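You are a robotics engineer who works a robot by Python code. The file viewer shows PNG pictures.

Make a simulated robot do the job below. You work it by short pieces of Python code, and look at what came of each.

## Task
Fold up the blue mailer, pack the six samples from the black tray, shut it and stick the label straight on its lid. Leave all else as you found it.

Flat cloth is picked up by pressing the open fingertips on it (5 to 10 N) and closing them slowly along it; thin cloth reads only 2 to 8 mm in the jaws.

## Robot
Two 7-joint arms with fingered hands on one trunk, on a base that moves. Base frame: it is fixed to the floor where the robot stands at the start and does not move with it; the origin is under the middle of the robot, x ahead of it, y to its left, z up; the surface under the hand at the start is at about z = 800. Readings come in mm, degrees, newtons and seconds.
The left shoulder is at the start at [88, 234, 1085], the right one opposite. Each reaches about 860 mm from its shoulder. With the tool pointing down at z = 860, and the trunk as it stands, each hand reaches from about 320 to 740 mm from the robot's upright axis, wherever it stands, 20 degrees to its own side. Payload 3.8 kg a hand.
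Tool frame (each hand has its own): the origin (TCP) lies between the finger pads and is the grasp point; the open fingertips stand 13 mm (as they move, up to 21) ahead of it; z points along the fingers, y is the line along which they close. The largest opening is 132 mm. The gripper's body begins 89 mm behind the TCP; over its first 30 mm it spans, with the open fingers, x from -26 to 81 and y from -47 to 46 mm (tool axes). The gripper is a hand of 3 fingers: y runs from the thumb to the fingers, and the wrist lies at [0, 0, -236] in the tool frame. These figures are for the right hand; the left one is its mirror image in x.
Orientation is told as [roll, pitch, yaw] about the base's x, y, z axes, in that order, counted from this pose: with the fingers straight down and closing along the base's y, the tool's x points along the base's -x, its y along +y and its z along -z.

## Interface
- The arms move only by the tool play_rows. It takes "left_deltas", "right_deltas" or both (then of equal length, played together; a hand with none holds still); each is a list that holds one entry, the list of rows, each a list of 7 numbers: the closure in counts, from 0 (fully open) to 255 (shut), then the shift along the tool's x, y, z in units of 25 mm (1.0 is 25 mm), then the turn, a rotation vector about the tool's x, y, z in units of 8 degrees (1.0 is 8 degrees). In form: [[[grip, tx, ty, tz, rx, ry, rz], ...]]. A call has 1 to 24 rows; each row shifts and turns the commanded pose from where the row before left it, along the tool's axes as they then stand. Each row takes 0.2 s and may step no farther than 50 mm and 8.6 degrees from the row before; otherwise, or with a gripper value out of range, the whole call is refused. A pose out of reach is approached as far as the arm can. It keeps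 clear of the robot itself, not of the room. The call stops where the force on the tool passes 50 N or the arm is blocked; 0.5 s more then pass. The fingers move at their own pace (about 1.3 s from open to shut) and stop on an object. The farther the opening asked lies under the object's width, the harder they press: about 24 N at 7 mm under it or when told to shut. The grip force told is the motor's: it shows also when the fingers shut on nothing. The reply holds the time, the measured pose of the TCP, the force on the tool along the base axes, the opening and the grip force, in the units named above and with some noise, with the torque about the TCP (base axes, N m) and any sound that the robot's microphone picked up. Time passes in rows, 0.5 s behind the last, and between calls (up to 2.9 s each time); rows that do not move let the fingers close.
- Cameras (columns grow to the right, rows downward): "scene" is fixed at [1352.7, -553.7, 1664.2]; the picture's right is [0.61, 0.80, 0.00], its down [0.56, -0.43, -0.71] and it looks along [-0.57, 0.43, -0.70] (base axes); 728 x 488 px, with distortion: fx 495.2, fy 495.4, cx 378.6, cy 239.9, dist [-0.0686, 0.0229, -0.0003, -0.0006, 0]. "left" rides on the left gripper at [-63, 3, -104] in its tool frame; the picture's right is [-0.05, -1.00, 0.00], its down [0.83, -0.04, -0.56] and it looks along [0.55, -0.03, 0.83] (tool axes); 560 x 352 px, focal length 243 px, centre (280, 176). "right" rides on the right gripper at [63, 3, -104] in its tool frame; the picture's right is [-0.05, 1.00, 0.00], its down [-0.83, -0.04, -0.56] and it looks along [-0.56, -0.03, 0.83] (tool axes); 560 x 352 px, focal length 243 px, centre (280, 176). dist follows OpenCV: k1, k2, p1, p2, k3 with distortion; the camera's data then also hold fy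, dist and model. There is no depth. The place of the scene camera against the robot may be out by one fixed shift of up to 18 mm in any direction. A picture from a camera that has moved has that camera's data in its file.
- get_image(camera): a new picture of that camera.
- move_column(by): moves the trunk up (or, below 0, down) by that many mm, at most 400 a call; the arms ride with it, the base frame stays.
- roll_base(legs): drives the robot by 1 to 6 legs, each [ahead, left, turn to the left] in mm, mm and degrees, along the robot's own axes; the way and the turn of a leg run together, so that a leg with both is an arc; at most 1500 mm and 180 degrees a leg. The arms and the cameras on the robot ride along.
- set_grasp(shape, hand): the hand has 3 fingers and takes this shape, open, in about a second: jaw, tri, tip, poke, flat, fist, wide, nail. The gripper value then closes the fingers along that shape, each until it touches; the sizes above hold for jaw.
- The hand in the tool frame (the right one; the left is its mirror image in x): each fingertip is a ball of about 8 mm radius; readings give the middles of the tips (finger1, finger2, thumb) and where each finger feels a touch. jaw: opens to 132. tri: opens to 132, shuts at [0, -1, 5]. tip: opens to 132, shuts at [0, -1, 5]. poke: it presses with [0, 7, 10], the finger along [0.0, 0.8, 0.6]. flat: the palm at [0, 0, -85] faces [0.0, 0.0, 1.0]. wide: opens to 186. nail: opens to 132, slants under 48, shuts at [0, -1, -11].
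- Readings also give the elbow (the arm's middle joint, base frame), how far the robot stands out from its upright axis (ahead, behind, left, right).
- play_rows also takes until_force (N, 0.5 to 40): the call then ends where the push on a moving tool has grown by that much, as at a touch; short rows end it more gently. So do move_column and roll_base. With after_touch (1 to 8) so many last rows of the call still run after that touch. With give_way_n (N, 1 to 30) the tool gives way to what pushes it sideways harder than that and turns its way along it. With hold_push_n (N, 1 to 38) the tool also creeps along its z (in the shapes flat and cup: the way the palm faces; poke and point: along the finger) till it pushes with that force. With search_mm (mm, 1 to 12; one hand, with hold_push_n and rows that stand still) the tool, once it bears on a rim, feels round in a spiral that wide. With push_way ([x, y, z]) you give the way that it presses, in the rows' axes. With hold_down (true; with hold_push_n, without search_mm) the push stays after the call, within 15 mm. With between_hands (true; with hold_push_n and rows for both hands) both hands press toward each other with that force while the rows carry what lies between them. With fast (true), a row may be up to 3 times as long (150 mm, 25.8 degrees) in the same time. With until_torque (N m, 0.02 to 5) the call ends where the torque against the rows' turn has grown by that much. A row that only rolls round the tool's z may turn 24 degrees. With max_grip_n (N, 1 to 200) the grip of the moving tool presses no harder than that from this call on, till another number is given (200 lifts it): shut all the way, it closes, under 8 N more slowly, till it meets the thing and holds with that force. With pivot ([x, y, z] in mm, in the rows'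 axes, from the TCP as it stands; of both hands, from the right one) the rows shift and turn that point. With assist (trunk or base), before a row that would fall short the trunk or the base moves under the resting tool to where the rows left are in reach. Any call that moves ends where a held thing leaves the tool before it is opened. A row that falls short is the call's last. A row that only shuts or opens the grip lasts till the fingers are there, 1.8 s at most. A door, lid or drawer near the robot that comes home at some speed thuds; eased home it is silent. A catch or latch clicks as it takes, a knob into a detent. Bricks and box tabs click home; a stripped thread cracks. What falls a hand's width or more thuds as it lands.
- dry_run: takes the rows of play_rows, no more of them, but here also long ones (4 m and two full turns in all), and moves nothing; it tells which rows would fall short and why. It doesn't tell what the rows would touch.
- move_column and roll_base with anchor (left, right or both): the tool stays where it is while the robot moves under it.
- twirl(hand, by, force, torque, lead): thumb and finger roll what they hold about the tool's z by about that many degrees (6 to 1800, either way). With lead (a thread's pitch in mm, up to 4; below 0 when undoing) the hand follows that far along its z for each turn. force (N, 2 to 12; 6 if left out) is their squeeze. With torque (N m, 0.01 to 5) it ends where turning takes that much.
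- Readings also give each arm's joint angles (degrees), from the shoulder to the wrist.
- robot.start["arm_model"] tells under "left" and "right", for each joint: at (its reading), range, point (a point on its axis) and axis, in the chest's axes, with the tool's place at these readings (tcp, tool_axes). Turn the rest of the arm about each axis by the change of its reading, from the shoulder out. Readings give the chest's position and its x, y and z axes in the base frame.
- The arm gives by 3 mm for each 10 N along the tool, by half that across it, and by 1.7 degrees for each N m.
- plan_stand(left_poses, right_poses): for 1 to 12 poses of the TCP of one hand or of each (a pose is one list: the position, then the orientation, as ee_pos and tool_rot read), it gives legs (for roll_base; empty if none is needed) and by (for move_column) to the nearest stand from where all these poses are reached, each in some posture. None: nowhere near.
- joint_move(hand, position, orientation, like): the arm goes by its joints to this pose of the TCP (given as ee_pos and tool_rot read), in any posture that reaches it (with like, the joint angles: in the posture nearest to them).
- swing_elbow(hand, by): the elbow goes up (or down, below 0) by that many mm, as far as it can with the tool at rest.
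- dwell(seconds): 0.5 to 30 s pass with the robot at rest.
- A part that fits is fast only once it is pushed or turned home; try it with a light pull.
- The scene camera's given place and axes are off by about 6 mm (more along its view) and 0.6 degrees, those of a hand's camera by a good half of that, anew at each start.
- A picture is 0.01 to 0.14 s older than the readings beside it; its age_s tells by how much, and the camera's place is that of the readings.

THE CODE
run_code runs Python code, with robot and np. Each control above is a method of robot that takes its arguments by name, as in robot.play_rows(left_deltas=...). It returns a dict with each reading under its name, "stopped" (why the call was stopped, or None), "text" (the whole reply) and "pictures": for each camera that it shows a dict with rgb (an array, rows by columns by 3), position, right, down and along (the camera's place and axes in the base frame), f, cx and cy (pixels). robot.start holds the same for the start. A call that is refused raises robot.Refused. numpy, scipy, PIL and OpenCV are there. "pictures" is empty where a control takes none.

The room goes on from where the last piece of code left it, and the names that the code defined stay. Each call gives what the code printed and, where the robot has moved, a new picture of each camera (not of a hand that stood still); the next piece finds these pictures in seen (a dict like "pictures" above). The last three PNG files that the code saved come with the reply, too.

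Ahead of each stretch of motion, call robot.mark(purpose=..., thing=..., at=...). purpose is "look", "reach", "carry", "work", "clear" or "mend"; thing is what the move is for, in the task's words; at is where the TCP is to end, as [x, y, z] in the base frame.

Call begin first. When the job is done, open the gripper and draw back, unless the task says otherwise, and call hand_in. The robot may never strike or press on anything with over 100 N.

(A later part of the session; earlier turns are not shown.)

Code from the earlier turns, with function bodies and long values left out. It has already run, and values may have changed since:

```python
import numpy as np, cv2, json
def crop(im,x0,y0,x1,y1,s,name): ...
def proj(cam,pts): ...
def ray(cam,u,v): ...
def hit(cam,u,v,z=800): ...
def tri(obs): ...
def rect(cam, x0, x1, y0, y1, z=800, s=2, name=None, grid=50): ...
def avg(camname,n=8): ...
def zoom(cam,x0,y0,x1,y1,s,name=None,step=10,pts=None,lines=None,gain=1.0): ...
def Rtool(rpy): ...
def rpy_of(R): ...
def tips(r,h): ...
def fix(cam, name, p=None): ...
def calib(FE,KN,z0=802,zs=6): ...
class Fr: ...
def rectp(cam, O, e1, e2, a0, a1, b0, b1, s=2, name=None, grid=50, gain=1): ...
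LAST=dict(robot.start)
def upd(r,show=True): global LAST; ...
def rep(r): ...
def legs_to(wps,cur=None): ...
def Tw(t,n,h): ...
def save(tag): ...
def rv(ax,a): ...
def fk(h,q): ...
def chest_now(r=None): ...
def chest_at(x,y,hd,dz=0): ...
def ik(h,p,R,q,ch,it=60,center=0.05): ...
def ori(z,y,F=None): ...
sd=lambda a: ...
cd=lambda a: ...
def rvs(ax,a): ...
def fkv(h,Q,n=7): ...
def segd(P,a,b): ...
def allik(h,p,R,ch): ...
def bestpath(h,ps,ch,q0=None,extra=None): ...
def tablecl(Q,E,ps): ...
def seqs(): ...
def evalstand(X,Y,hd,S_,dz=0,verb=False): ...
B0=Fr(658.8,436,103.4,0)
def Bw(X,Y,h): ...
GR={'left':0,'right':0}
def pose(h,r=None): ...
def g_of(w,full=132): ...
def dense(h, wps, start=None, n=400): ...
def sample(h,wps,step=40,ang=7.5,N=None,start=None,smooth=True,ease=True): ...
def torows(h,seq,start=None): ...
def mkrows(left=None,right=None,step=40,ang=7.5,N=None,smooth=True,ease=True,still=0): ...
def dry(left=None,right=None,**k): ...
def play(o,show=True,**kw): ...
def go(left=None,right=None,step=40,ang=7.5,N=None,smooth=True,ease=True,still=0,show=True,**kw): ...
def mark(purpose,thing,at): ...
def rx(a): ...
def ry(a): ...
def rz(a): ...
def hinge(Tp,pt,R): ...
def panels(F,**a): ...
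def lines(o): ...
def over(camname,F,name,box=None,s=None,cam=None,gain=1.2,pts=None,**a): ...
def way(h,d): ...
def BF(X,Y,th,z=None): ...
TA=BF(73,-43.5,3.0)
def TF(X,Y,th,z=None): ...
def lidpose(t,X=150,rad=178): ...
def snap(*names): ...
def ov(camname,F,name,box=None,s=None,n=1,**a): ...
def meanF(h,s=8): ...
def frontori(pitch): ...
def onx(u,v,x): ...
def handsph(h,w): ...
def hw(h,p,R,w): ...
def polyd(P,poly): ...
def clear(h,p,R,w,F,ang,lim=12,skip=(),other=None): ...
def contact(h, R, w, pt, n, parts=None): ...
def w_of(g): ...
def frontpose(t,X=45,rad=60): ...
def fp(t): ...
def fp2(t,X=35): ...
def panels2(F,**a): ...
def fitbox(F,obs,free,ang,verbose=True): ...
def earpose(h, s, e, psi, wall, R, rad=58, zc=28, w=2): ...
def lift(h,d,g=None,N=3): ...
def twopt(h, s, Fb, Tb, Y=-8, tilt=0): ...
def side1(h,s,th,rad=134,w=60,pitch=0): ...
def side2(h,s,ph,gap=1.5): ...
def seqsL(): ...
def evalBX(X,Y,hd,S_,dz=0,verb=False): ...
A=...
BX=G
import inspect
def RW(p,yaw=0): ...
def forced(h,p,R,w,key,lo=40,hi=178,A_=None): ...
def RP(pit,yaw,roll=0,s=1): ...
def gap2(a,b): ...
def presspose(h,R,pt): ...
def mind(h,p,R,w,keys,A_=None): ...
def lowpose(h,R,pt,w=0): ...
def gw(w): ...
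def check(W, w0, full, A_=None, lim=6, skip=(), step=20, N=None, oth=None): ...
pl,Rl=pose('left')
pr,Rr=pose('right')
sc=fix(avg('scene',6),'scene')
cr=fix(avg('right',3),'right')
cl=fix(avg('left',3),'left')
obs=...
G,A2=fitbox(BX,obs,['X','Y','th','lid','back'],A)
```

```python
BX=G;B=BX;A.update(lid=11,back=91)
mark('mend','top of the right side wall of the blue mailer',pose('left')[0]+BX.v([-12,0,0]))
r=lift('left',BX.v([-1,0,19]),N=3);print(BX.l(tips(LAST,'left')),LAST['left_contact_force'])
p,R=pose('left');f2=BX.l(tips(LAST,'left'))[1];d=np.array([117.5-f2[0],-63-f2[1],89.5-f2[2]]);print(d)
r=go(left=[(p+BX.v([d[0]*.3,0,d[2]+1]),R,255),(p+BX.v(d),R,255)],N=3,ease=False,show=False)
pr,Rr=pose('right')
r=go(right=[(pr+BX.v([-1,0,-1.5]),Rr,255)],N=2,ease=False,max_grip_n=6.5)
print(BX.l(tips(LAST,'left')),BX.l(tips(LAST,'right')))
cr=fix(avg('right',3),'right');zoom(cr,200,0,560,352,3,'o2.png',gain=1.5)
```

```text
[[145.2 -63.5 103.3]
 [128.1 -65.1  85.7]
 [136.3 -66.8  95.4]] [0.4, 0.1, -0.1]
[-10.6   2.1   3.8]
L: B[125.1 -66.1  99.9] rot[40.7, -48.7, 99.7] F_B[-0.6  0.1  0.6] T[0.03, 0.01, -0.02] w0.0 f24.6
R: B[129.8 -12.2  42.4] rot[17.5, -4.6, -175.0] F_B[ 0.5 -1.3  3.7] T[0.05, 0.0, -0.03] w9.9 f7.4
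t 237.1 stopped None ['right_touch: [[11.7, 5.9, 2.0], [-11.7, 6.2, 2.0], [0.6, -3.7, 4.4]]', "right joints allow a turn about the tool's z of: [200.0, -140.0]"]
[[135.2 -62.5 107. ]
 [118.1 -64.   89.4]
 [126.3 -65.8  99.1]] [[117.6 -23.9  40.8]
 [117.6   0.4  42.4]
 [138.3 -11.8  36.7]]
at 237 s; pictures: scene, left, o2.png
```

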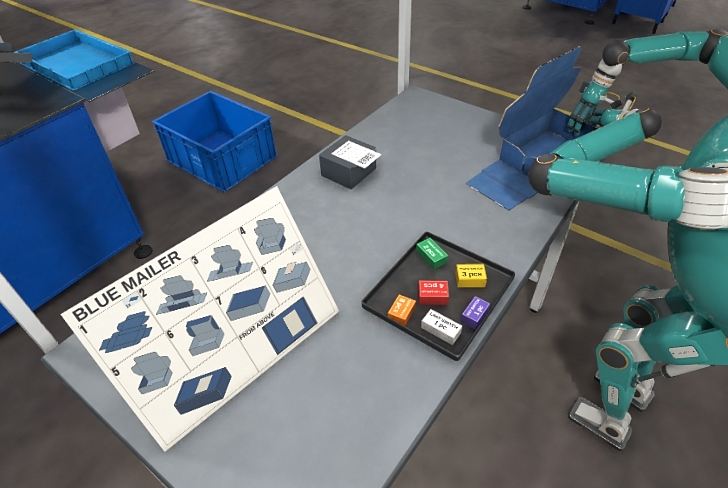

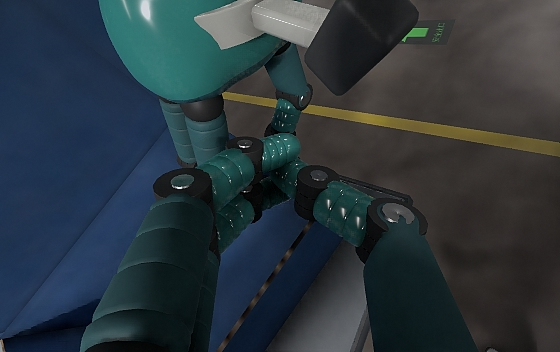

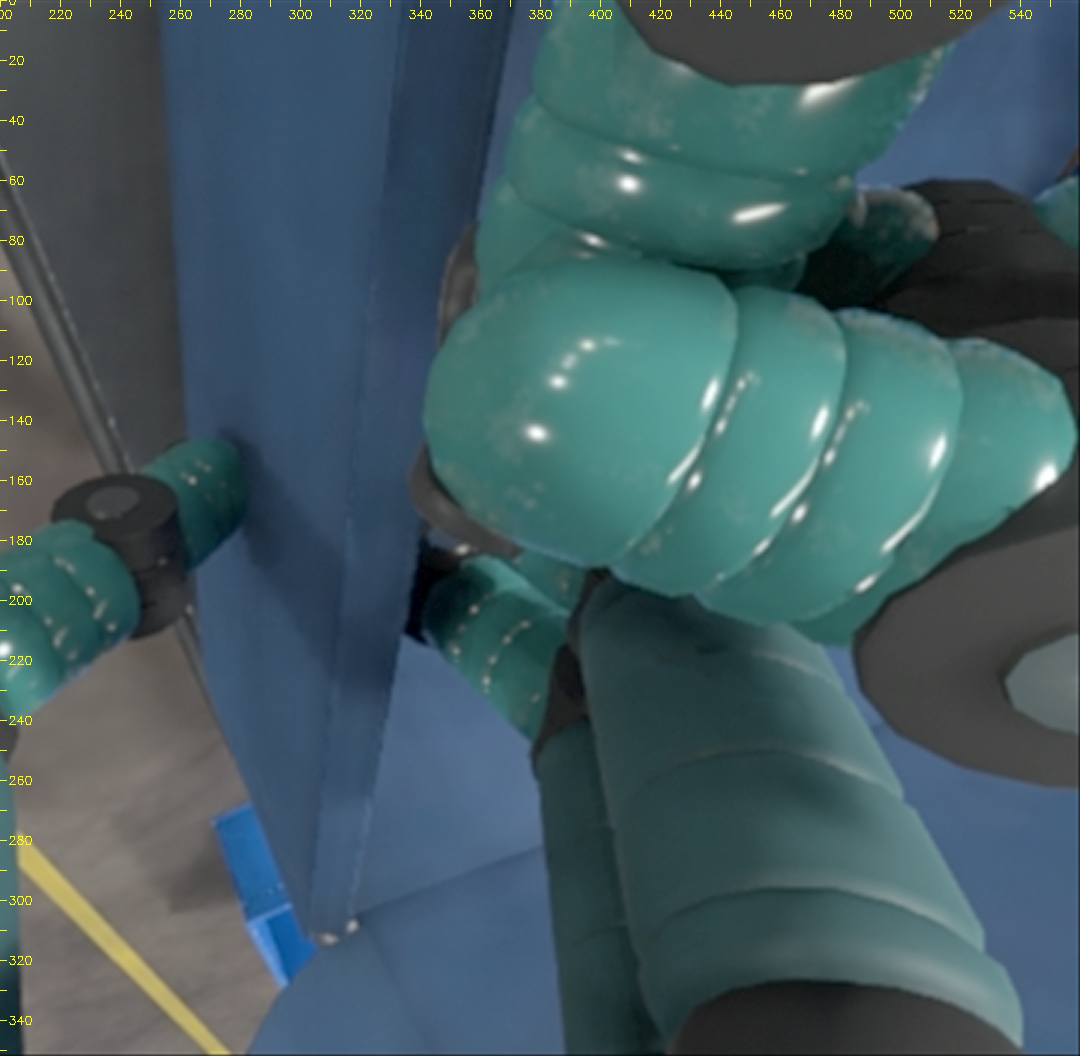

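```python
e_in=BX.l(hit(cr,366,20,BX.o[2]+78));e_out=BX.l(hit(cr,332,20,BX.o[2]+74.5));e_b=BX.l(hit(cr,255,20,BX.o[2]-2));print(e_in,e_out,e_b,BX.l(cr['position']))
p,R=pose('left');f2=BX.l(tips(LAST,'left'))[1];d=np.array([e_in[0]+1.5-4-f2[0],0,0]);print(d)
mark('work','top of the right side wall of the blue mailer',p+BX.v(d+[0,0,-8]))
r=go(left=[(p+BX.v(d+[0,0,-2]),R,255),(p+BX.v(d+[0,0,-27]),R,255)],N=13,ease=False,until_force=34)
print(BX.l(tips(LAST,'left')),BX.l(tips(LAST,'right')))
```

```text
[121.1 -76.2  78. ] [128.2 -76.3  74.5] [129.7 -70.   -2. ] [161.3 -83.7 136.6]
[0.5 0.  0. ]
L: B[124.2 -67.1  90. ] rot[42.6, -49.8, 98.1] F_B[-3.9 -1.4 27.4] T[0.04, 0.15, 0.1] w0.0 f5.1
R: B[130.4 -11.9  42. ] rot[17.4, -4.7, -175.1] F_B[4.1 2.  2. ] T[0.06, 0.03, 0.02] w9.0 f6.4
t 239.9 stopped None ['left_touch: [-, [9.3, 1.9, 12.8], [3.9, -3.9, 6.4]]', 'right_touch: [[12.0, 5.6, 2.1], [-10.8, 5.7, 3.6], [-0.5, -5.5, 4.8]]', "left joints allow a turn about the tool's z of: [360.0, -100.0]", 'heard: click, click']
[[133.8 -62.7  97.7]
 [116.7 -62.5  80.6]
 [127.2 -68.5  87.8]] [[118.2 -23.5  40.3]
 [118.5  -0.3  41.5]
 [139.6 -11.5  35.2]]
at 240 s; pictures: scene, left
```

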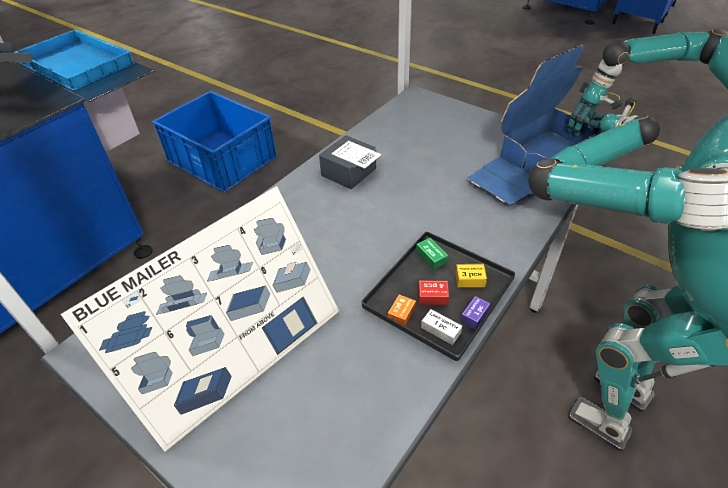

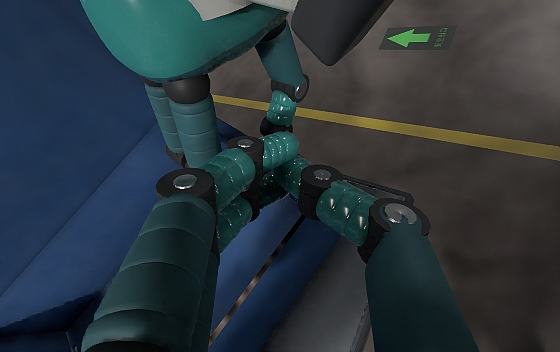

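```python
for n,q in [('tray',[(715,57),(790,-200),(1028,-135),(945,130)]),('label',[(354.5,82.6),(377.5,8.7),(487.3,43),(464.3,116.6)]),('B0',[B0.o[:2]]),('BX',[BX.o[:2]]),('robot',[LAST['robot x, y, heading'][:2]])]:
    print(n,[TA.l([a,b,800])[:2].round(0).tolist() for a,b in q])
print(TA.th,BX.th,B0.th,LAST['robot x, y, heading'])
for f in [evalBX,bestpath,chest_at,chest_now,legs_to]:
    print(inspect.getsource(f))
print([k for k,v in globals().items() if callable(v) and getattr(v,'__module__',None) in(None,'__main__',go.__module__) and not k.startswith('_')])
```

```text
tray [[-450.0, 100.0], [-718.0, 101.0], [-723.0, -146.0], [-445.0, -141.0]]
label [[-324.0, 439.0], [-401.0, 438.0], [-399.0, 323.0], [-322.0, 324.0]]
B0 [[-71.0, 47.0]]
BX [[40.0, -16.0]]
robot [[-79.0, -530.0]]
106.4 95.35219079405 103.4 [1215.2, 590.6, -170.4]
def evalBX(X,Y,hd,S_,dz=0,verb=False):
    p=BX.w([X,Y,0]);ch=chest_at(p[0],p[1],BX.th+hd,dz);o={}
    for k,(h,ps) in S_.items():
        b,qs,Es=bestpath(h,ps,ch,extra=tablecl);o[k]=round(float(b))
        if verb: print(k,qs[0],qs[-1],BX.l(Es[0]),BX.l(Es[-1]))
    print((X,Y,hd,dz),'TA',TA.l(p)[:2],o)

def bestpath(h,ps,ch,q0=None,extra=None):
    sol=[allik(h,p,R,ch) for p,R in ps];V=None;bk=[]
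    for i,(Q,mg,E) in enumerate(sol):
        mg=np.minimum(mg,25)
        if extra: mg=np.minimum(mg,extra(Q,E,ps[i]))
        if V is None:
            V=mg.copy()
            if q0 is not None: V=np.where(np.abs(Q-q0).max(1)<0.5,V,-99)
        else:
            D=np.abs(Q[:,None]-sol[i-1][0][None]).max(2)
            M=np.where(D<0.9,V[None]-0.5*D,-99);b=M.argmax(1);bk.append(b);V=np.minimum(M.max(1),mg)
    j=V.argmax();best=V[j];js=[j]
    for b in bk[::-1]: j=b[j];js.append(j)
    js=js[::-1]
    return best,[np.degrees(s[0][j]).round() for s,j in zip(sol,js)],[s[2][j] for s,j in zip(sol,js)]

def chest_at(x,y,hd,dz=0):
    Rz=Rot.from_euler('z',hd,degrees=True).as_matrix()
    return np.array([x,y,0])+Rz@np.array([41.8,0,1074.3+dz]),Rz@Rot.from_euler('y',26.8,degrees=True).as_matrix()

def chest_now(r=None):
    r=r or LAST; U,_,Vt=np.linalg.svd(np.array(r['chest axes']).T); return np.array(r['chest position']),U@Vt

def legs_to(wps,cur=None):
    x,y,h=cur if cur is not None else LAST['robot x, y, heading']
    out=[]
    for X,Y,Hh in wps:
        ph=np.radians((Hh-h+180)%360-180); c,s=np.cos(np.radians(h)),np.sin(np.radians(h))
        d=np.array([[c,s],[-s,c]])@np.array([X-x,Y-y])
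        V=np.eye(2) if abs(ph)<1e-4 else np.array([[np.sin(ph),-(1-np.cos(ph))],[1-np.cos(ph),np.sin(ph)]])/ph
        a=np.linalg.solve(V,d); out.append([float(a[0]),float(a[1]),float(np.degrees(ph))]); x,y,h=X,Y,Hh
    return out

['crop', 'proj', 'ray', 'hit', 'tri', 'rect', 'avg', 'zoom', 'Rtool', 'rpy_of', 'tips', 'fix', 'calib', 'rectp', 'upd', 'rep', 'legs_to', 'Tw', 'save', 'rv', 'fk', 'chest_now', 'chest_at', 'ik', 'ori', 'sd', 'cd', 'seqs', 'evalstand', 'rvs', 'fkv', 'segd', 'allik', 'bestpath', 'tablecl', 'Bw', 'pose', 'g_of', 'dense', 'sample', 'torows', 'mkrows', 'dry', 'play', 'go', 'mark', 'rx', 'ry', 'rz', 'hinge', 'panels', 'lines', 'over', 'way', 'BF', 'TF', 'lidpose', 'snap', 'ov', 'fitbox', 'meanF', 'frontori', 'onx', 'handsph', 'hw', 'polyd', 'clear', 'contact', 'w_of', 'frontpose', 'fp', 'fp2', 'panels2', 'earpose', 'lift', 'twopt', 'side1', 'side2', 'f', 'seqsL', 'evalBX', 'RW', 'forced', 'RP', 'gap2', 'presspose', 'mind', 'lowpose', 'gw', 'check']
at 240 s; pictures: none, as the robot has not moved
```

```python
def lidpt(L,X,r_,side=1):
    a=L+A['back']-90;u=np.array([0,-sd(a),cd(a)]);n=np.array([0,-cd(a),-sd(a)])
    H=np.array([X,81+76*cd(A['back']),-1.5+76*sd(A['back'])]);return H+r_*u+1.5*side*n,side*n
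def lidpush(h,L,X,r_,R,w=0,side=1):
    pt,n=lidpt(L,X,r_,side);return contact(h,R,w,BX.w(pt),-BX.v(n)),R
pl,Rl=pose('left');pr,Rr=pose('right')
mark('work','lid of the blue mailer',lidpush('left',-30,20,118,RP(25,70,-75))[0])
r=go(left=[(pl+BX.v([-4,0,26]),Rl,255)],right=[(pr+BX.v([-2.5,0,-3]),Rr,255)],N=3,ease=False,max_grip_n=24)
pl,Rl=pose('left')
LW=[(pl+BX.v([-45,0,14]),RP(29,56,-64),255),(BX.w([32,5,178]),RP(25,68,-74),255)]+[lidpush('left',L,20,120,RP(25,70,-75))+(255,) for L in(12,-8,-30)]
dry(left=LW)
check({'left':LW},{'left':0},{'left':186},step=28)
```

```text
L: B[121.8 -65.9  98.9] rot[40.7, -48.7, 99.5] F_B[-0.5 -0.7  0.5] T[-0.01, 0.01, -0.02] w0.0 f7.6
R: B[128.2 -11.4  40.9] rot[17.5, -4.8, -175.0] F_B[2.9 0.4 5.3] T[0.16, -0.02, 0.03] w10.5 f23.8
t 241.0 stopped None ['right_touch: [[11.7, 7.1, 1.5], [-11.5, 6.5, 3.3], [0.1, -4.1, 4.1]]', "left joints allow a turn about the tool's z of: [360.0, -100.0]", "right joints allow a turn about the tool's z of: [200.0, -140.0]"]
9 rows: every row is in reach
left fingertips at the last pose, as now bent (base frame): [[554.0, 577.0, 1006.0], [562.0, 569.0, 985.0], [562.0, 579.0, 995.0]]
0 [([109.0, -67.0, 101.0], 0)] [] (11, 'f10', 'f16')
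1 [([84.0, -67.0, 109.0], 0)] [] (16, 'f1nail', 'f15')
2 [([69.0, -62.0, 121.0], 0)] [] (27, 'thnail', 'f15')
3 [([58.0, -48.0, 139.0], 0)] [] 
4 [([48.0, -28.0, 159.0], 0)] [] 
5 [([38.0, -7.0, 174.0], 0)] [] 
6 [([26.0, 14.0, 179.0], 0)] [] 
7 [([17.0, 37.0, 182.0], 0)] [('l', ['lid:f10:-3'])] 
8 [([17.0, 63.0, 185.0], 0)] [('l', ['lid:f14:-12', 'tuck:f14:-5'])] 
9 [([19.0, 88.0, 190.0], 0)] [('l', ['lid:f25:-12', 'tuck:f16:-9'])] 
10 [([23.0, 113.0, 194.0], 0)] [('l', ['lid:th5:-9', 'tuck:palm:-11'])] 
11 [([26.0, 124.0, 196.0], 0)] [('l', ['lid:th6:-9', 'tuck:palm:-22'])]
at 241 s; pictures: scene, left
```

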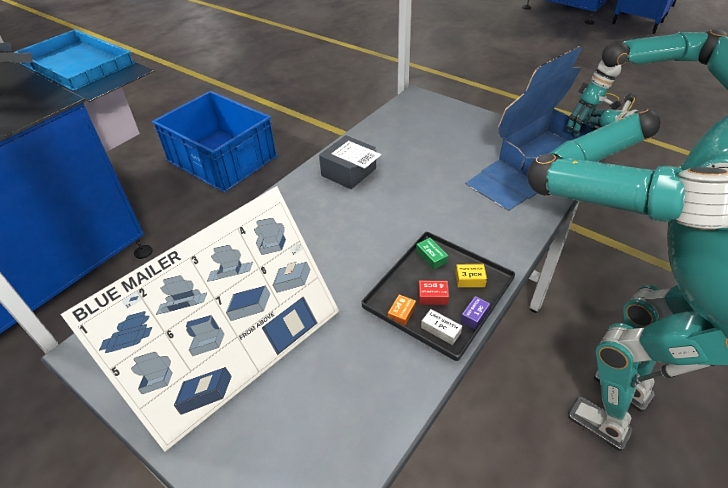

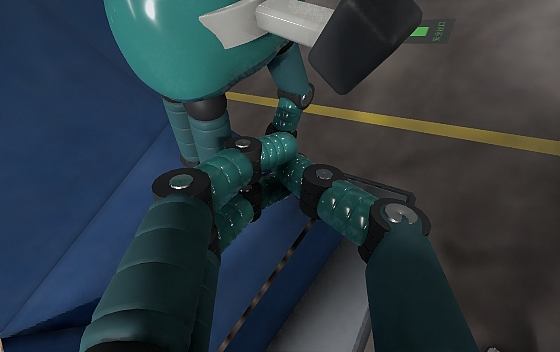

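```python
pr,Rr=pose('right')
r=go(left=LW,right=[(pr+BX.v([-1,0,-2.5]),Rr,255)],step=24)
ov('scene',BX,'o1.png',(440,20,630,220),5,**{**A,'lid':-30})
```

```text
L: B[ 23.3 123.1 195.9] rot[29.2, -61.2, 132.9] F_B[-0.7 -2.1 -0.4] T[0.02, -0.03, 0.04] w0.0 f24.3
R: B[126.5 -10.3  40.6] rot[17.7, -4.8, -175.2] F_B[0.5 0.4 9.5] T[0.17, -0.02, -0.07] w10.4 f23.8
t 245.2 stopped None ['right_touch: [[12.2, 6.8, 2.1], [-10.1, 6.5, 2.2], [0.5, -3.8, 3.7]]', "left joints allow a turn about the tool's z of: [360.0, -100.0]", "right joints allow a turn about the tool's z of: [200.0, -140.0]"]
at 245 s; pictures: scene, left, o1.png
```

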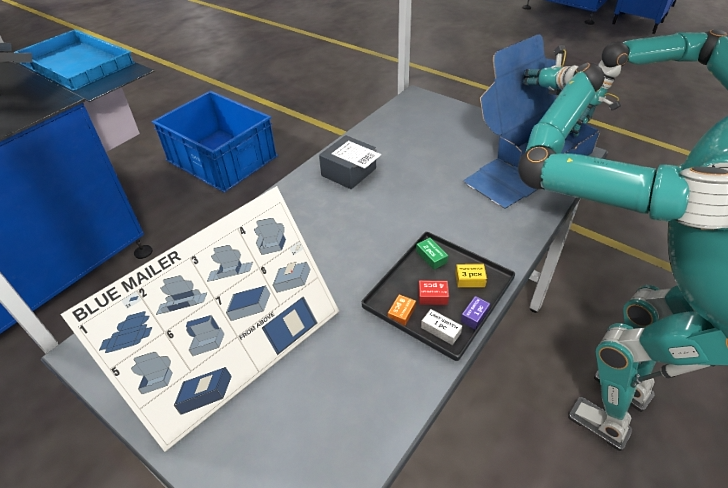

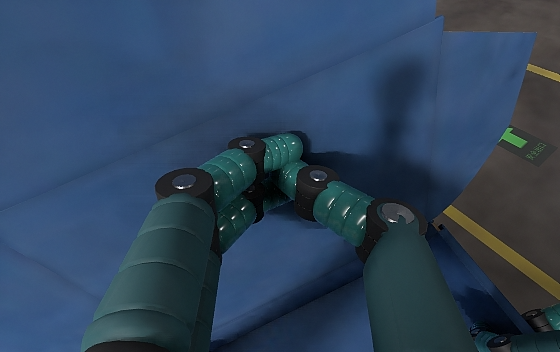

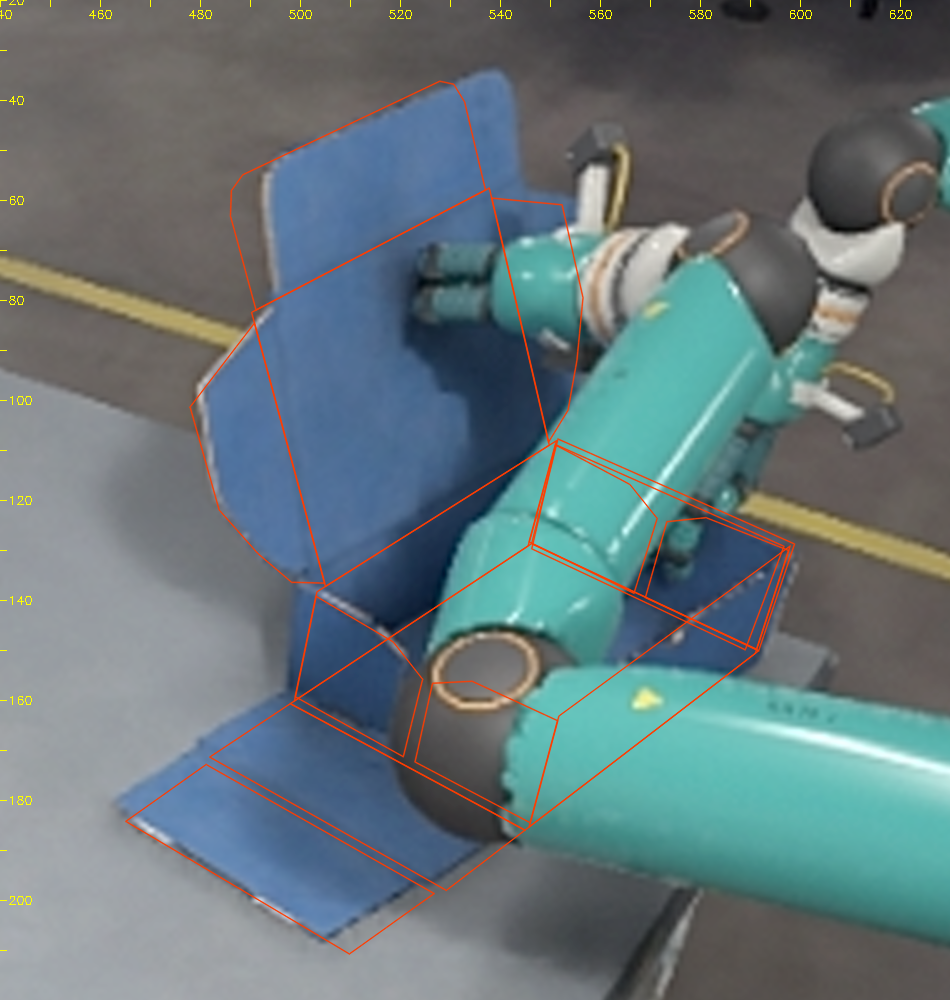

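```python
pl,Rl=pose('left');pr,Rr=pose('right')
LW=[(BX.w([5,50,192]),RP(25,62,-76),255),(BX.w([-130,-5,188]),RP(22,35,-82),255),(BX.w([-300,-5,135]),RP(18,8,-88),255),(BX.w([-338,0,70]),RW(16),255),(BX.w([-325,2,29]),RW(16),255)]
edge=BX.w([129,0,-3])
def tiltR(a,p=pr,R=Rr):
    Q=BX.R@ry(a)@BX.R.T;return (edge+Q@(p-edge),Q@R,255)
n=len(sample('left',LW,36));print(n)
oL=torows('left',sample('left',LW,36,7.5,n))
m=7;oR=[[255,0,0,0,0,0,0]]*(n-m-2)+torows('right',sample('right',[tiltR(5),tiltR(10.5)],N=m))+[[255,0,0,0,0,0,0]]*2
print(robot.dry_run(left_deltas=[oL],right_deltas=[oR])['text'][:200])
mark('reach','left side wall of the blue mailer',BX.w([-255,2,29]))
r=play({'left':oL,'right':oR})
sc=fix(avg('scene',4),'scene');zoom(sc,440,20,630,220,5,'o1.png')
cl=fix(avg('left',3),'left');zoom(cl,0,0,560,352,2,'o2.png',gain=1.4)
```

```text
16
every row is in reach
left fingertips at the last pose, as now bent (base frame): [[716.0, 245.0, 841.0], [717.0, 238.0, 818.0], [718.0, 239.0, 830.0]]
right fingertips at the last pose, as now bent (
L: B[-324.     2.6   29.6] rot[-0.8, -74.1, 96.2] F_B[ 0.4  0.1 -0.6] T[-0.03, 0.02, 0.02] w0.0 f24.0
R: B[135.3 -11.1  40.5] rot[28.2, -4.6, -176.0] F_B[ 0.6 -0.3  7.6] T[0.12, 0.04, 0.01] w10.6 f24.0
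t 248.9 stopped None ['right_touch: [[11.3, 6.5, 2.0], [-11.6, 5.8, 1.7], [-0.4, -4.2, 4.4]]', "left joints allow a turn about the tool's z of: [170.0, -190.0]", "right joints allow a turn about the tool's z of: [210.0, -130.0]"]
at 249 s; pictures: scene, right, left, o1.png, o2.png
```

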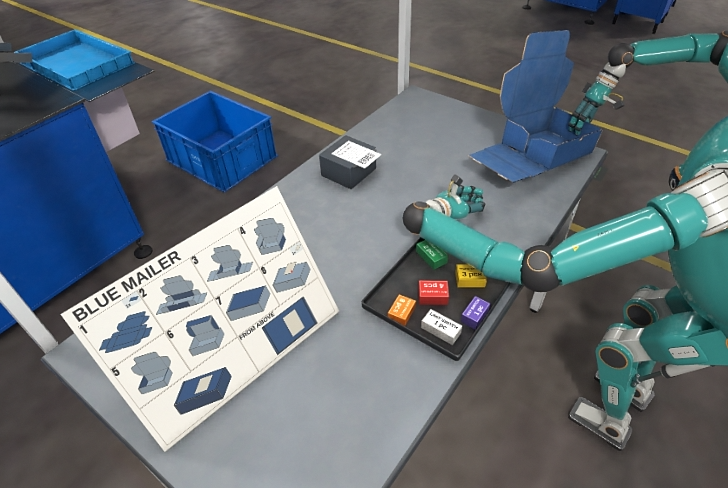

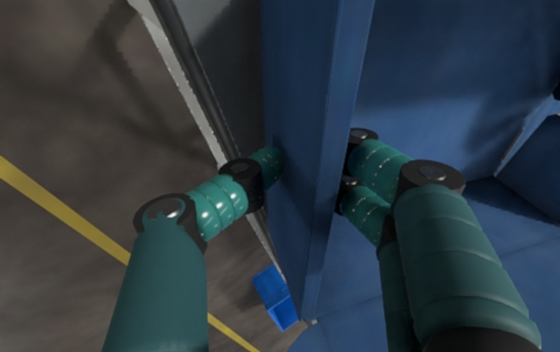

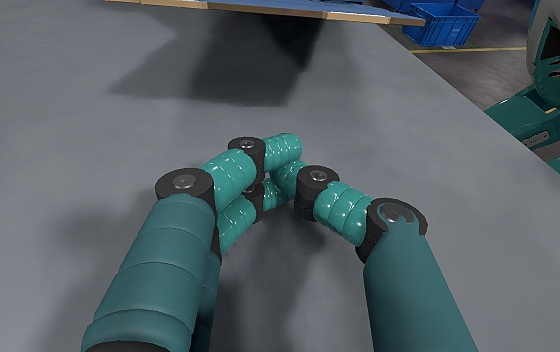

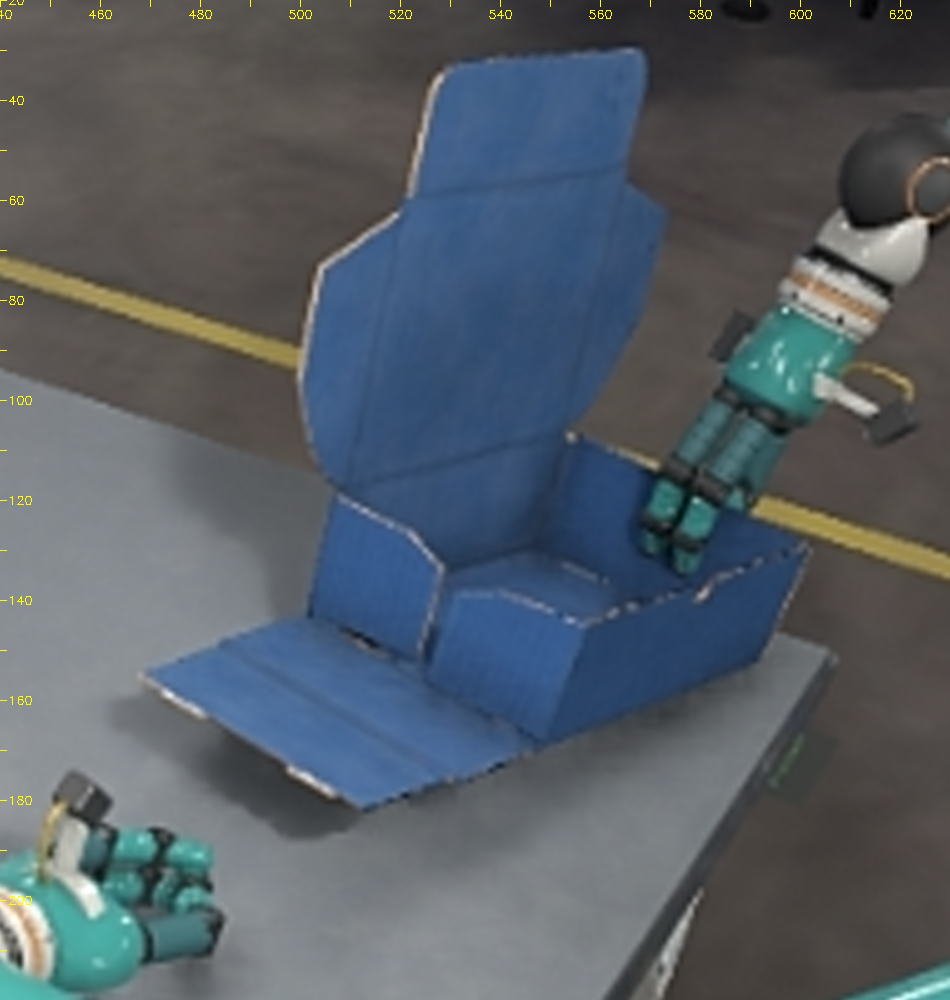

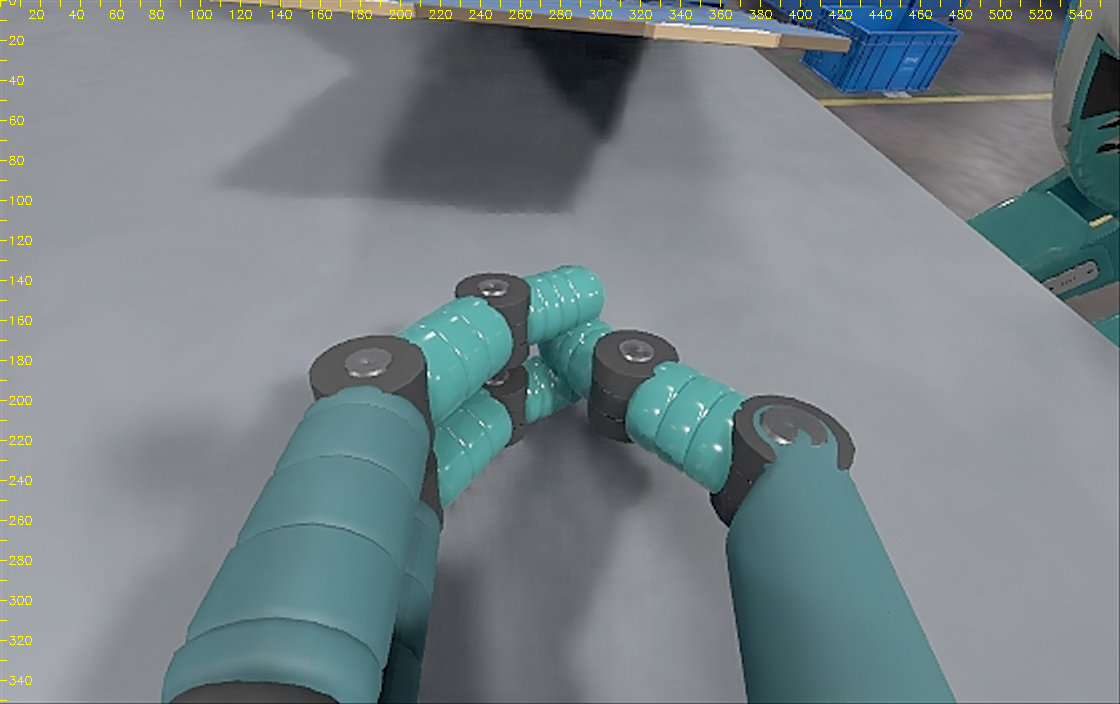

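```python
from scipy.optimize import least_squares
I0=Fr(0,0,0,0)
def fit3(F,obs,free,ang,verbose=True):
    def un(x):
        a=dict(ang);d={'X':0,'Y':0,'th':0,'tilt':0,'tx':0}
        for k,v in zip(free,x): (d if k in d else a)[k]=float(v)
        return Fr(*F.w([d['X'],d['Y'],0])[:2],F.th+d['th'],F.o[2]),a,d
    def res(x):
        G,a,d=un(x);P=panels2(I0,**a);o=[];e=np.array([127.5,0,-3])
        for c,n,i,u,v in obs:
            q=G.w(e+ry(d['tilt'])@rx(d['tx'])@(P[n][i]-e));dist=np.linalg.norm(q-c['position']);sig=np.hypot(0.6,1.5*c['f']/dist)
            o.append((proj(c,q)[0]-[u,v])/sig)
        return np.concatenate(o)
    s=least_squares(res,[ang.get(k,0.) for k in free],loss='soft_l1');G,a,d=un(s.x)
    if verbose: print({k:round(float(v),1) for k,v in zip(free,s.x)},'res',s.fun)
    return G,a
obs=[(sc,'inL',2,467.8,155.5),(sc,'inL',1,512.5,181.8),(sc,'base',0,549,168),(sc,'base',1,592.3,151.5),(sc,'front',2,601.3,129.5),(sc,'front',1,556.5,145),(sc,'ebL',4,507,118.8),(sc,'ebL',2,528,133.5),(sc,'dustL',4,504,74),(sc,'dustL',5,519.5,62.5),(sc,'dustR',4,573.5,62),(sc,'tuck',0,521.8,59),(sc,'tuck',7,565,53.5),(sc,'tuck',3,530.5,33),(sc,'tuck',4,565.5,29.8),(cl,'inL',1,424,21)]
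G,A2=fit3(BX,obs,['X','Y','th','tilt','lid','tuck','front','back','outL','ebL'],{**A,'outL':0,'tuck':0})
```

```text
{'X': 1.2, 'Y': 2.1, 'th': -2.8, 'tilt': 11.4, 'lid': -0.4, 'tuck': -2.8, 'front': 90.6, 'back': 84.2, 'outL': 1.2, 'ebL': 89.0} res [-0.3 -1.  -0.4 -0.4 -2.5  2.   0.2 -0.9  0.1 -1.7  0.8 -0.8 -0.3  0.4  0.   0.1 -0.5 -0.   0.9 -0.3  1.  -0.8 -0.3  1.  -0.3 -0.5 -0.6 -1.2  1.4 -1.6  1.8
  0.9]
at 249 s; pictures: none, as the robot has not moved
```

```python
G,A2=fit3(BX,obs,['X','Y','th','tilt','tx','lid','tuck','front','back','outL','ebL'],{**A,'outL':0,'tuck':0})
G,A2=fit3(BX,obs,['X','Y','th','tilt','lid','tuck','outL','ebL'],{**A,'outL':0,'tuck':0,'front':89,'back':88})
BX=G;B=BX;A.update(front=89,back=88,lid=A2['lid'],tuck=0,inR=180)
print(BX.l(tips(LAST,'right')),BX.l(pose('left')[0]))
# right hand holding the base
for pt,z in [((-45,-10,0),(-0.25,0.2,-1)),((-30,-10,0),(-0.35,0.25,-1)),((-10,-10,0),(-0.3,0.2,-1))]:
    R=ori(z,[-1,0,0],BX);p=contact('right',R,0,BX.w(pt),np.array([0,0,-1.]))
    print(pt,BX.l(p),[ (ph,clear('right',p,R,0,BX,{**A,'outL':90,'inL':ph},15,skip=('base','table'),other=('left',)+side2('left',-1,ph)[:2]+(w_of(side2('left',-1,ph)[2]),))) for ph in(60,90,120)])
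    dry(right=[(p+[0,0,110],R),(p,R)])
```

```text
{'X': 1.6, 'Y': 2.2, 'th': -2.8, 'tilt': 11.5, 'tx': -0.7, 'lid': -0.4, 'tuck': -2.7, 'front': 90.3, 'back': 84.8, 'outL': 0.6, 'ebL': 89.1} res [-0.5 -0.4 -0.4 -0.5 -2.2  1.3  0.4 -1.3  0.2 -2.2  0.9 -1.7 -0.3  0.5  0.   0.1 -0.5 -0.   0.9 -0.3  0.9 -0.4 -0.3  1.1 -0.4 -0.2 -0.7 -1.1  1.3 -1.3  1.4
  0.6]
{'X': 0.7, 'Y': 3.7, 'th': -2.6, 'tilt': 11.5, 'lid': -5.5, 'tuck': -1.4, 'outL': 0.9, 'ebL': 89.0} res [-0.8 -1.1 -0.8 -0.6 -3.   1.6 -0.6 -1.2  0.1 -1.6  1.2 -0.9  0.9  0.8  0.3  2.5 -0.2 -0.1  0.9 -0.5  0.9 -0.7 -0.3  0.9 -0.6 -0.5 -0.6 -1.3  1.2 -1.6  1.1
  0.8]
[[124.  -20.8  41.8]
 [123.5   2.2  42.8]
 [142.3  -8.7  33.5]] [-324.3  -16.1   29.6]
(-45, -10, 0) [-43.2  -6.6  16.7] [(60, ['inL:palm:-2', 'hands:f26-f1nail:11']), (90, ['inL:f15:-12', 'hands:f25-f10:-4']), (120, ['inL:f13:-10', 'hands:f15-f12:-10'])]
12 rows: every row is in reach
right fingertips at the last pose, as now bent (base frame): [[706.0, 505.0, 811.0], [683.0, 504.0, 814.0], [693.0, 526.0, 808.0]]
(-30, -10, 0) [-28.2  -7.7  16.9] [(60, ['front:cam:11', 'hands:f25-f1nail:29']), (90, ['front:cam:11', 'inL:f15:-8', 'hands:f24-f1nail:5']), (120, ['front:cam:11', 'inL:f13:0', 'hands:f24-f22:-2'])]
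12 rows: every row is in reach
right fingertips at the last pose, as now bent (base frame): [[707.0, 520.0, 812.0], [684.0, 520.0, 816.0], [693.0, 540.0, 808.0]]
(-10, -10, 0) [-8.8 -7.6 16.8] [(60, ['front:cam:14', 'hands:f25-f1nail:44']), (90, ['front:cam:14', 'inL:f24:3', 'hands:f24-f2nail:21']), (120, ['front:cam:14', 'hands:f24-f22:11'])]
11 rows: every row is in reach
right fingertips at the last pose, as now bent (base frame): [[706.0, 539.0, 811.0], [682.0, 539.0, 815.0], [692.0, 560.0, 808.0]]
at 249 s; pictures: scene
```

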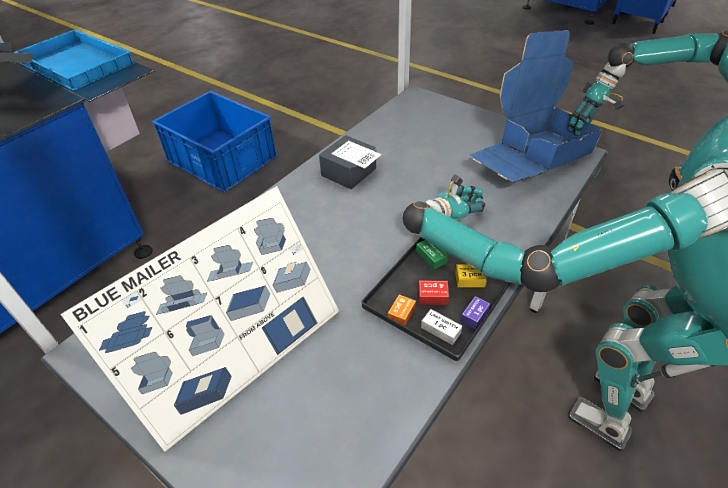

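```python
def raisepose(th,R,w,rad=132,Y=-8):
    d=np.array([-cd(th),0,sd(th)]);m=np.array([-sd(th),0,-cd(th)])
    pt=np.array([-126,Y,-1.5])+rad*d+1.5*m
    p=contact('left',R,w,BX.w(pt),-BX.v(m),parts=('f1','f2'));A_={**A,'outL':th,'inL':0}
    for k in range(3):
        dd=mind('left',p,R,w,('outL','inL'),A_)[0];p=p-BX.v(m)*dd
    return p,R,g_of(w)
seqR=[]
for th,pit,roll,w in[(23,16,-90,12),(36,13,-72,14),(50,9,-48,24),(65,5,-24,42),(80,2,-6,56)]:
    R=RP(pit,0,roll);q=raisepose(th,R,w);seqR.append(q)
    print(th,BX.l(q[0]),clear('left',q[0],R,w,BX,{**A,'outL':th},6))
for ph in(0,30,60,90,120,150,170,180):
    q=side2('left',-1,ph);print(ph,BX.l(q[0]),(BX.R.T@q[1][:,2]).round(2),round(w_of(q[2])),clear('left',q[0],q[1],w_of(q[2]),BX,{**A,'outL':90,'inL':ph},6))
dry(left=[(BX.w([-250,-4,29]),RW(16))]+seqR+[side2('left',-1,ph) for ph in(0,30,60,90,120,150,170,180)])
Rh=ori((-0.42,0.1,-1),[-1,0,0],BX);ph_=contact('right',Rh,0,BX.w([20,-5,0]),np.array([0,0,-1.]))
print(BX.l(ph_),[(ph,clear('right',ph_,Rh,0,BX,{**A,'outL':90,'inL':ph},15,skip=('base','table'),other=('left',)+side2('left',-1,ph)[:2]+(w_of(side2('left',-1,ph)[2]),))) for ph in(60,90,120,150)])
```

```text
23 [-260.8  -21.9   31.9] ['inL:f10:-0']
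36 [-249.3  -17.5   55.8] ['inL:f10:-0']
50 [-229.3  -12.8   74.5] ['inL:f1nail:-0']
65 [-201.1   -8.    86.2] ['inL:f1nail:0']
80 [-167.2   -9.5   92.4] ['inL:f1nail:-0']
0 [-142.8   -8.    94.3] [ 1.  0. -0.] 60 ['efL:thnail:5', 'outL:thnail:1', 'inL:f1nail:-1']
30 [-127.5   -8.    94.9] [ 0.9  0.  -0.4] 65 ['efL:thnail:5', 'outL:thnail:1', 'inL:f1nail:-1']
60 [-113.9   -8.1   88.1] [ 0.7  0.  -0.7] 65 ['outL:thnail:2', 'inL:f1nail:-1']
90 [-105.3   -8.3   75.9] [ 0.5  0.1 -0.9] 60 ['efL:th0:6', 'outL:th0:2', 'inL:f1nail:-1']
120 [-104.9   -8.4   58.6] [ 0.2  0.1 -1. ] 50 ['efL:th0:6', 'outL:th0:2', 'inL:f1nail:-2']
150 [-112.1   -8.4   43.7] [-0.   0.1 -1. ] 33 ['efL:th0:6', 'outL:th0:2', 'inL:f10:-1']
170 [-119.2   -8.4   36.8] [-0.1  0.1 -1. ] 19 ['efL:th0:5', 'outL:th0:2', 'inL:f10:-0']
180 [-123.2   -8.4   34.3] [-0.   0.1 -1. ] 11 ['efL:f10:3', 'ebL:f20:3', 'outL:th0:1', 'inL:f10:-0']
29 rows: every row is in reach
left fingertips at the last pose, as now bent (base frame): [[711.0, 440.0, 831.0], [687.0, 438.0, 833.0], [700.0, 438.0, 834.0]]
[19.6 -4.8 16.8] [(60, []), (90, []), (120, ['hands:f14-f12:42']), (150, ['hands:f24-f24:39'])]
at 249 s; pictures: scene
```

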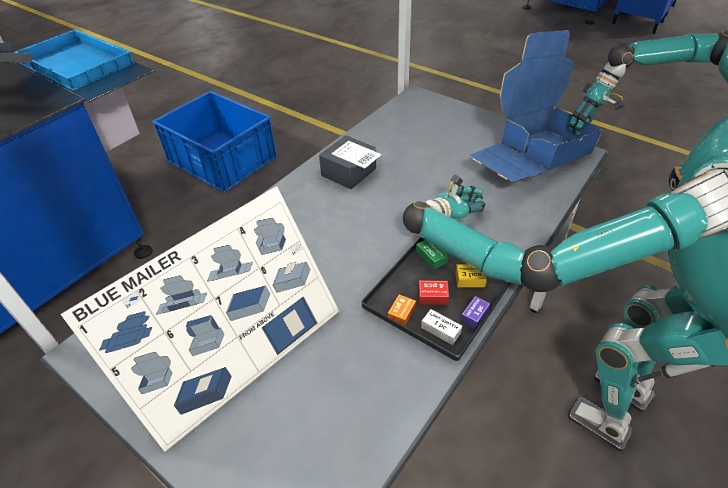

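```python
mark('reach','left side wall of the blue mailer',seqR[0][0])
r=robot.set_grasp(shape='jaw',hand='left');upd(r,False);GR['left']=g_of(80)
r=go(left=[(BX.w([-300,-19,30]),RW(16),g_of(30)),(seqR[0][0],seqR[0][1],g_of(12))],N=6,max_grip_n=24)
pr,Rr=pose('right');edge=BX.w([127.5,0,-3])
p1,R1,_=tiltR(-3,pr,Rr);up=BX.v([sd(8.5),0,cd(8.5)])
mark('reach','base of the blue mailer',ph_)
r=go(right=[(p1+[0,0,1],R1,255)],N=2,ease=False,show=False);print(r['stopped'])
r=robot.play_rows(right_deltas=[[[g_of(34),0,0,0,0,0,0]]]);GR['right']=g_of(34);upd(r,False)
p1,R1=pose('right')
RW_=[(p1+up*40,R1,g_of(34)),(p1+up*70+BX.v([-8,0,0]),R1,g_of(34)),(BX.w([85,-5,112]),Rh,g_of(20)),(ph_+BX.v([8,0,62]),Rh,255),(ph_+BX.v([0,0,30]),Rh,255)]
r=go(right=RW_,step=26)
ov('scene',BX,'o1.png',(440,20,630,220),5,**{**A,'outL':22})
```

```text
L: B[-259.4  -23.2   31.1] rot[0.2, -74.1, 92.6] F_B[ 0.1 -0.   0. ] T[-0.04, -0.01, 0.0] w37.8 f0.1
R: B[135.   -8.6  40.5] rot[28.2, -4.6, -176.0] F_B[ 0.1 -1.2  8. ] T[0.09, -0.01, -0.02] w10.4 f23.9
t 251.5 stopped None ['right_touch: [[11.7, 6.5, 3.0], [-11.3, 6.0, 2.4], [0.2, -4.4, 3.6]]', "left joints allow a turn about the tool's z of: [180.0, -180.0]"]
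None
L: B[-259.4  -22.9   30.8] rot[-0.1, -74.2, 92.8] F_B[-0.9  0.3 -1. ] T[-0.02, -0.03, 0.03] w12.8 f0.0
R: B[20.8 -4.9 41.1] rot[22.5, -5.7, -177.2] F_B[-0.3 -0.2  0.8] T[0.0, 0.01, 0.0] w0.0 f23.6
t 256.6 stopped None ['left_touch: [[-20.8, 34.2, -20.4], -, -]', "right joints allow a turn about the tool's z of: [190.0, -150.0]"]
at 257 s; pictures: scene, right, left, o1.png
```

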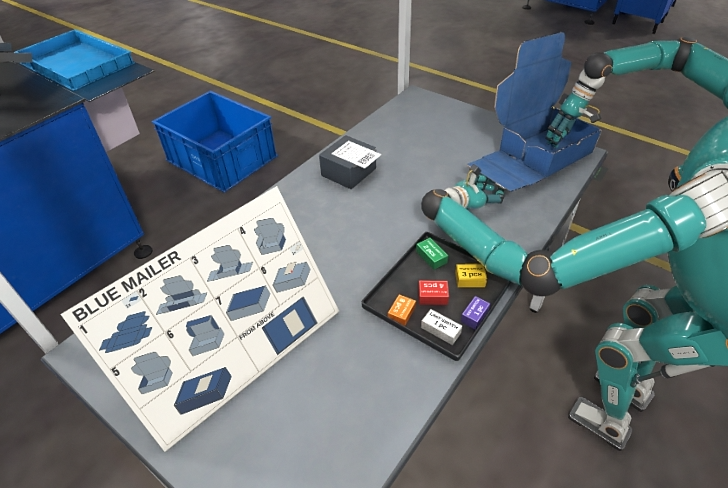

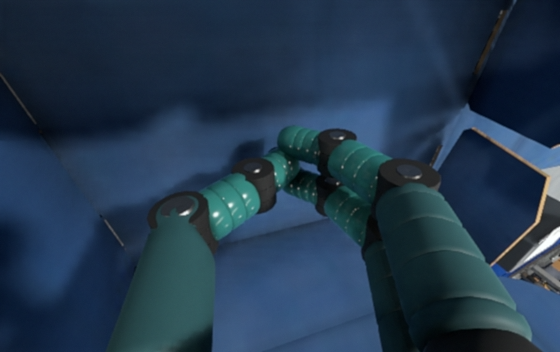

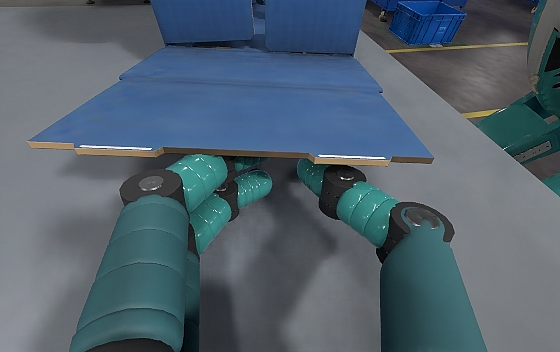

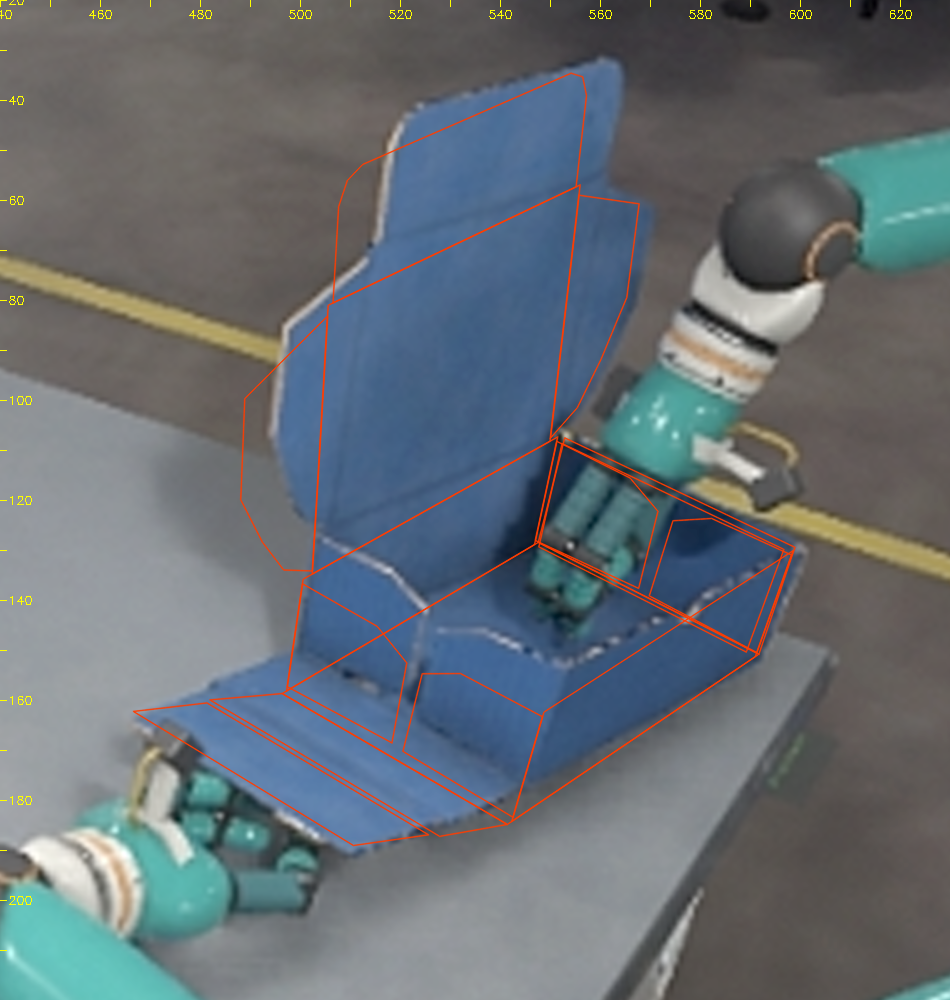

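```python
p,R=pose('right')
mark('work','base of the blue mailer',ph_)
r=go(right=[(p+[0,0,-40],R,255)],N=10,ease=False,until_force=20)
print(BX.l(tips(LAST,'right')))
sc=fix(avg('scene',4),'scene');over('scene',BX,'o1.png',(440,20,630,220),5,cam=sc,**{**A,'outL':22})
cl=fix(avg('left',3),'left');over('left',BX,'o2.png',None,2,cam=cl,**{**A,'outL':22})
```

```text
L: B[-260.1  -22.2   32.8] rot[-0.1, -74.2, 92.8] F_B[-1.   0.5  0.4] T[0.01, 0.0, 0.0] w12.1 f0.1
R: B[19.4 -2.9 13.7] rot[23.0, -5.2, -177.1] F_B[ 0.3 -0.1  2.2] T[0.0, -0.06, 0.05] w0.0 f24.4
t 259.5 stopped stopped in row 10 (right hand): the force on the tool changed by as much as was asked; the commanded pose now lies on the row's line, as far along as the tool got ['left_touch: [[-18.4, 14.2, 7.0], -, -]', "right joints allow a turn about the tool's z of: [190.0, -150.0]", "stopped in row 10 (right hand): the force on the tool changed by as much as was asked; the commanded pose now lies on the row's line, as far along as the tool got"]
[[ 15.5 -14.8  10.3]
 [ 16.8   9.9  12.3]
 [ 20.4  -3.   12.6]]
at 259 s; pictures: scene, right, o1.png, o2.png
```

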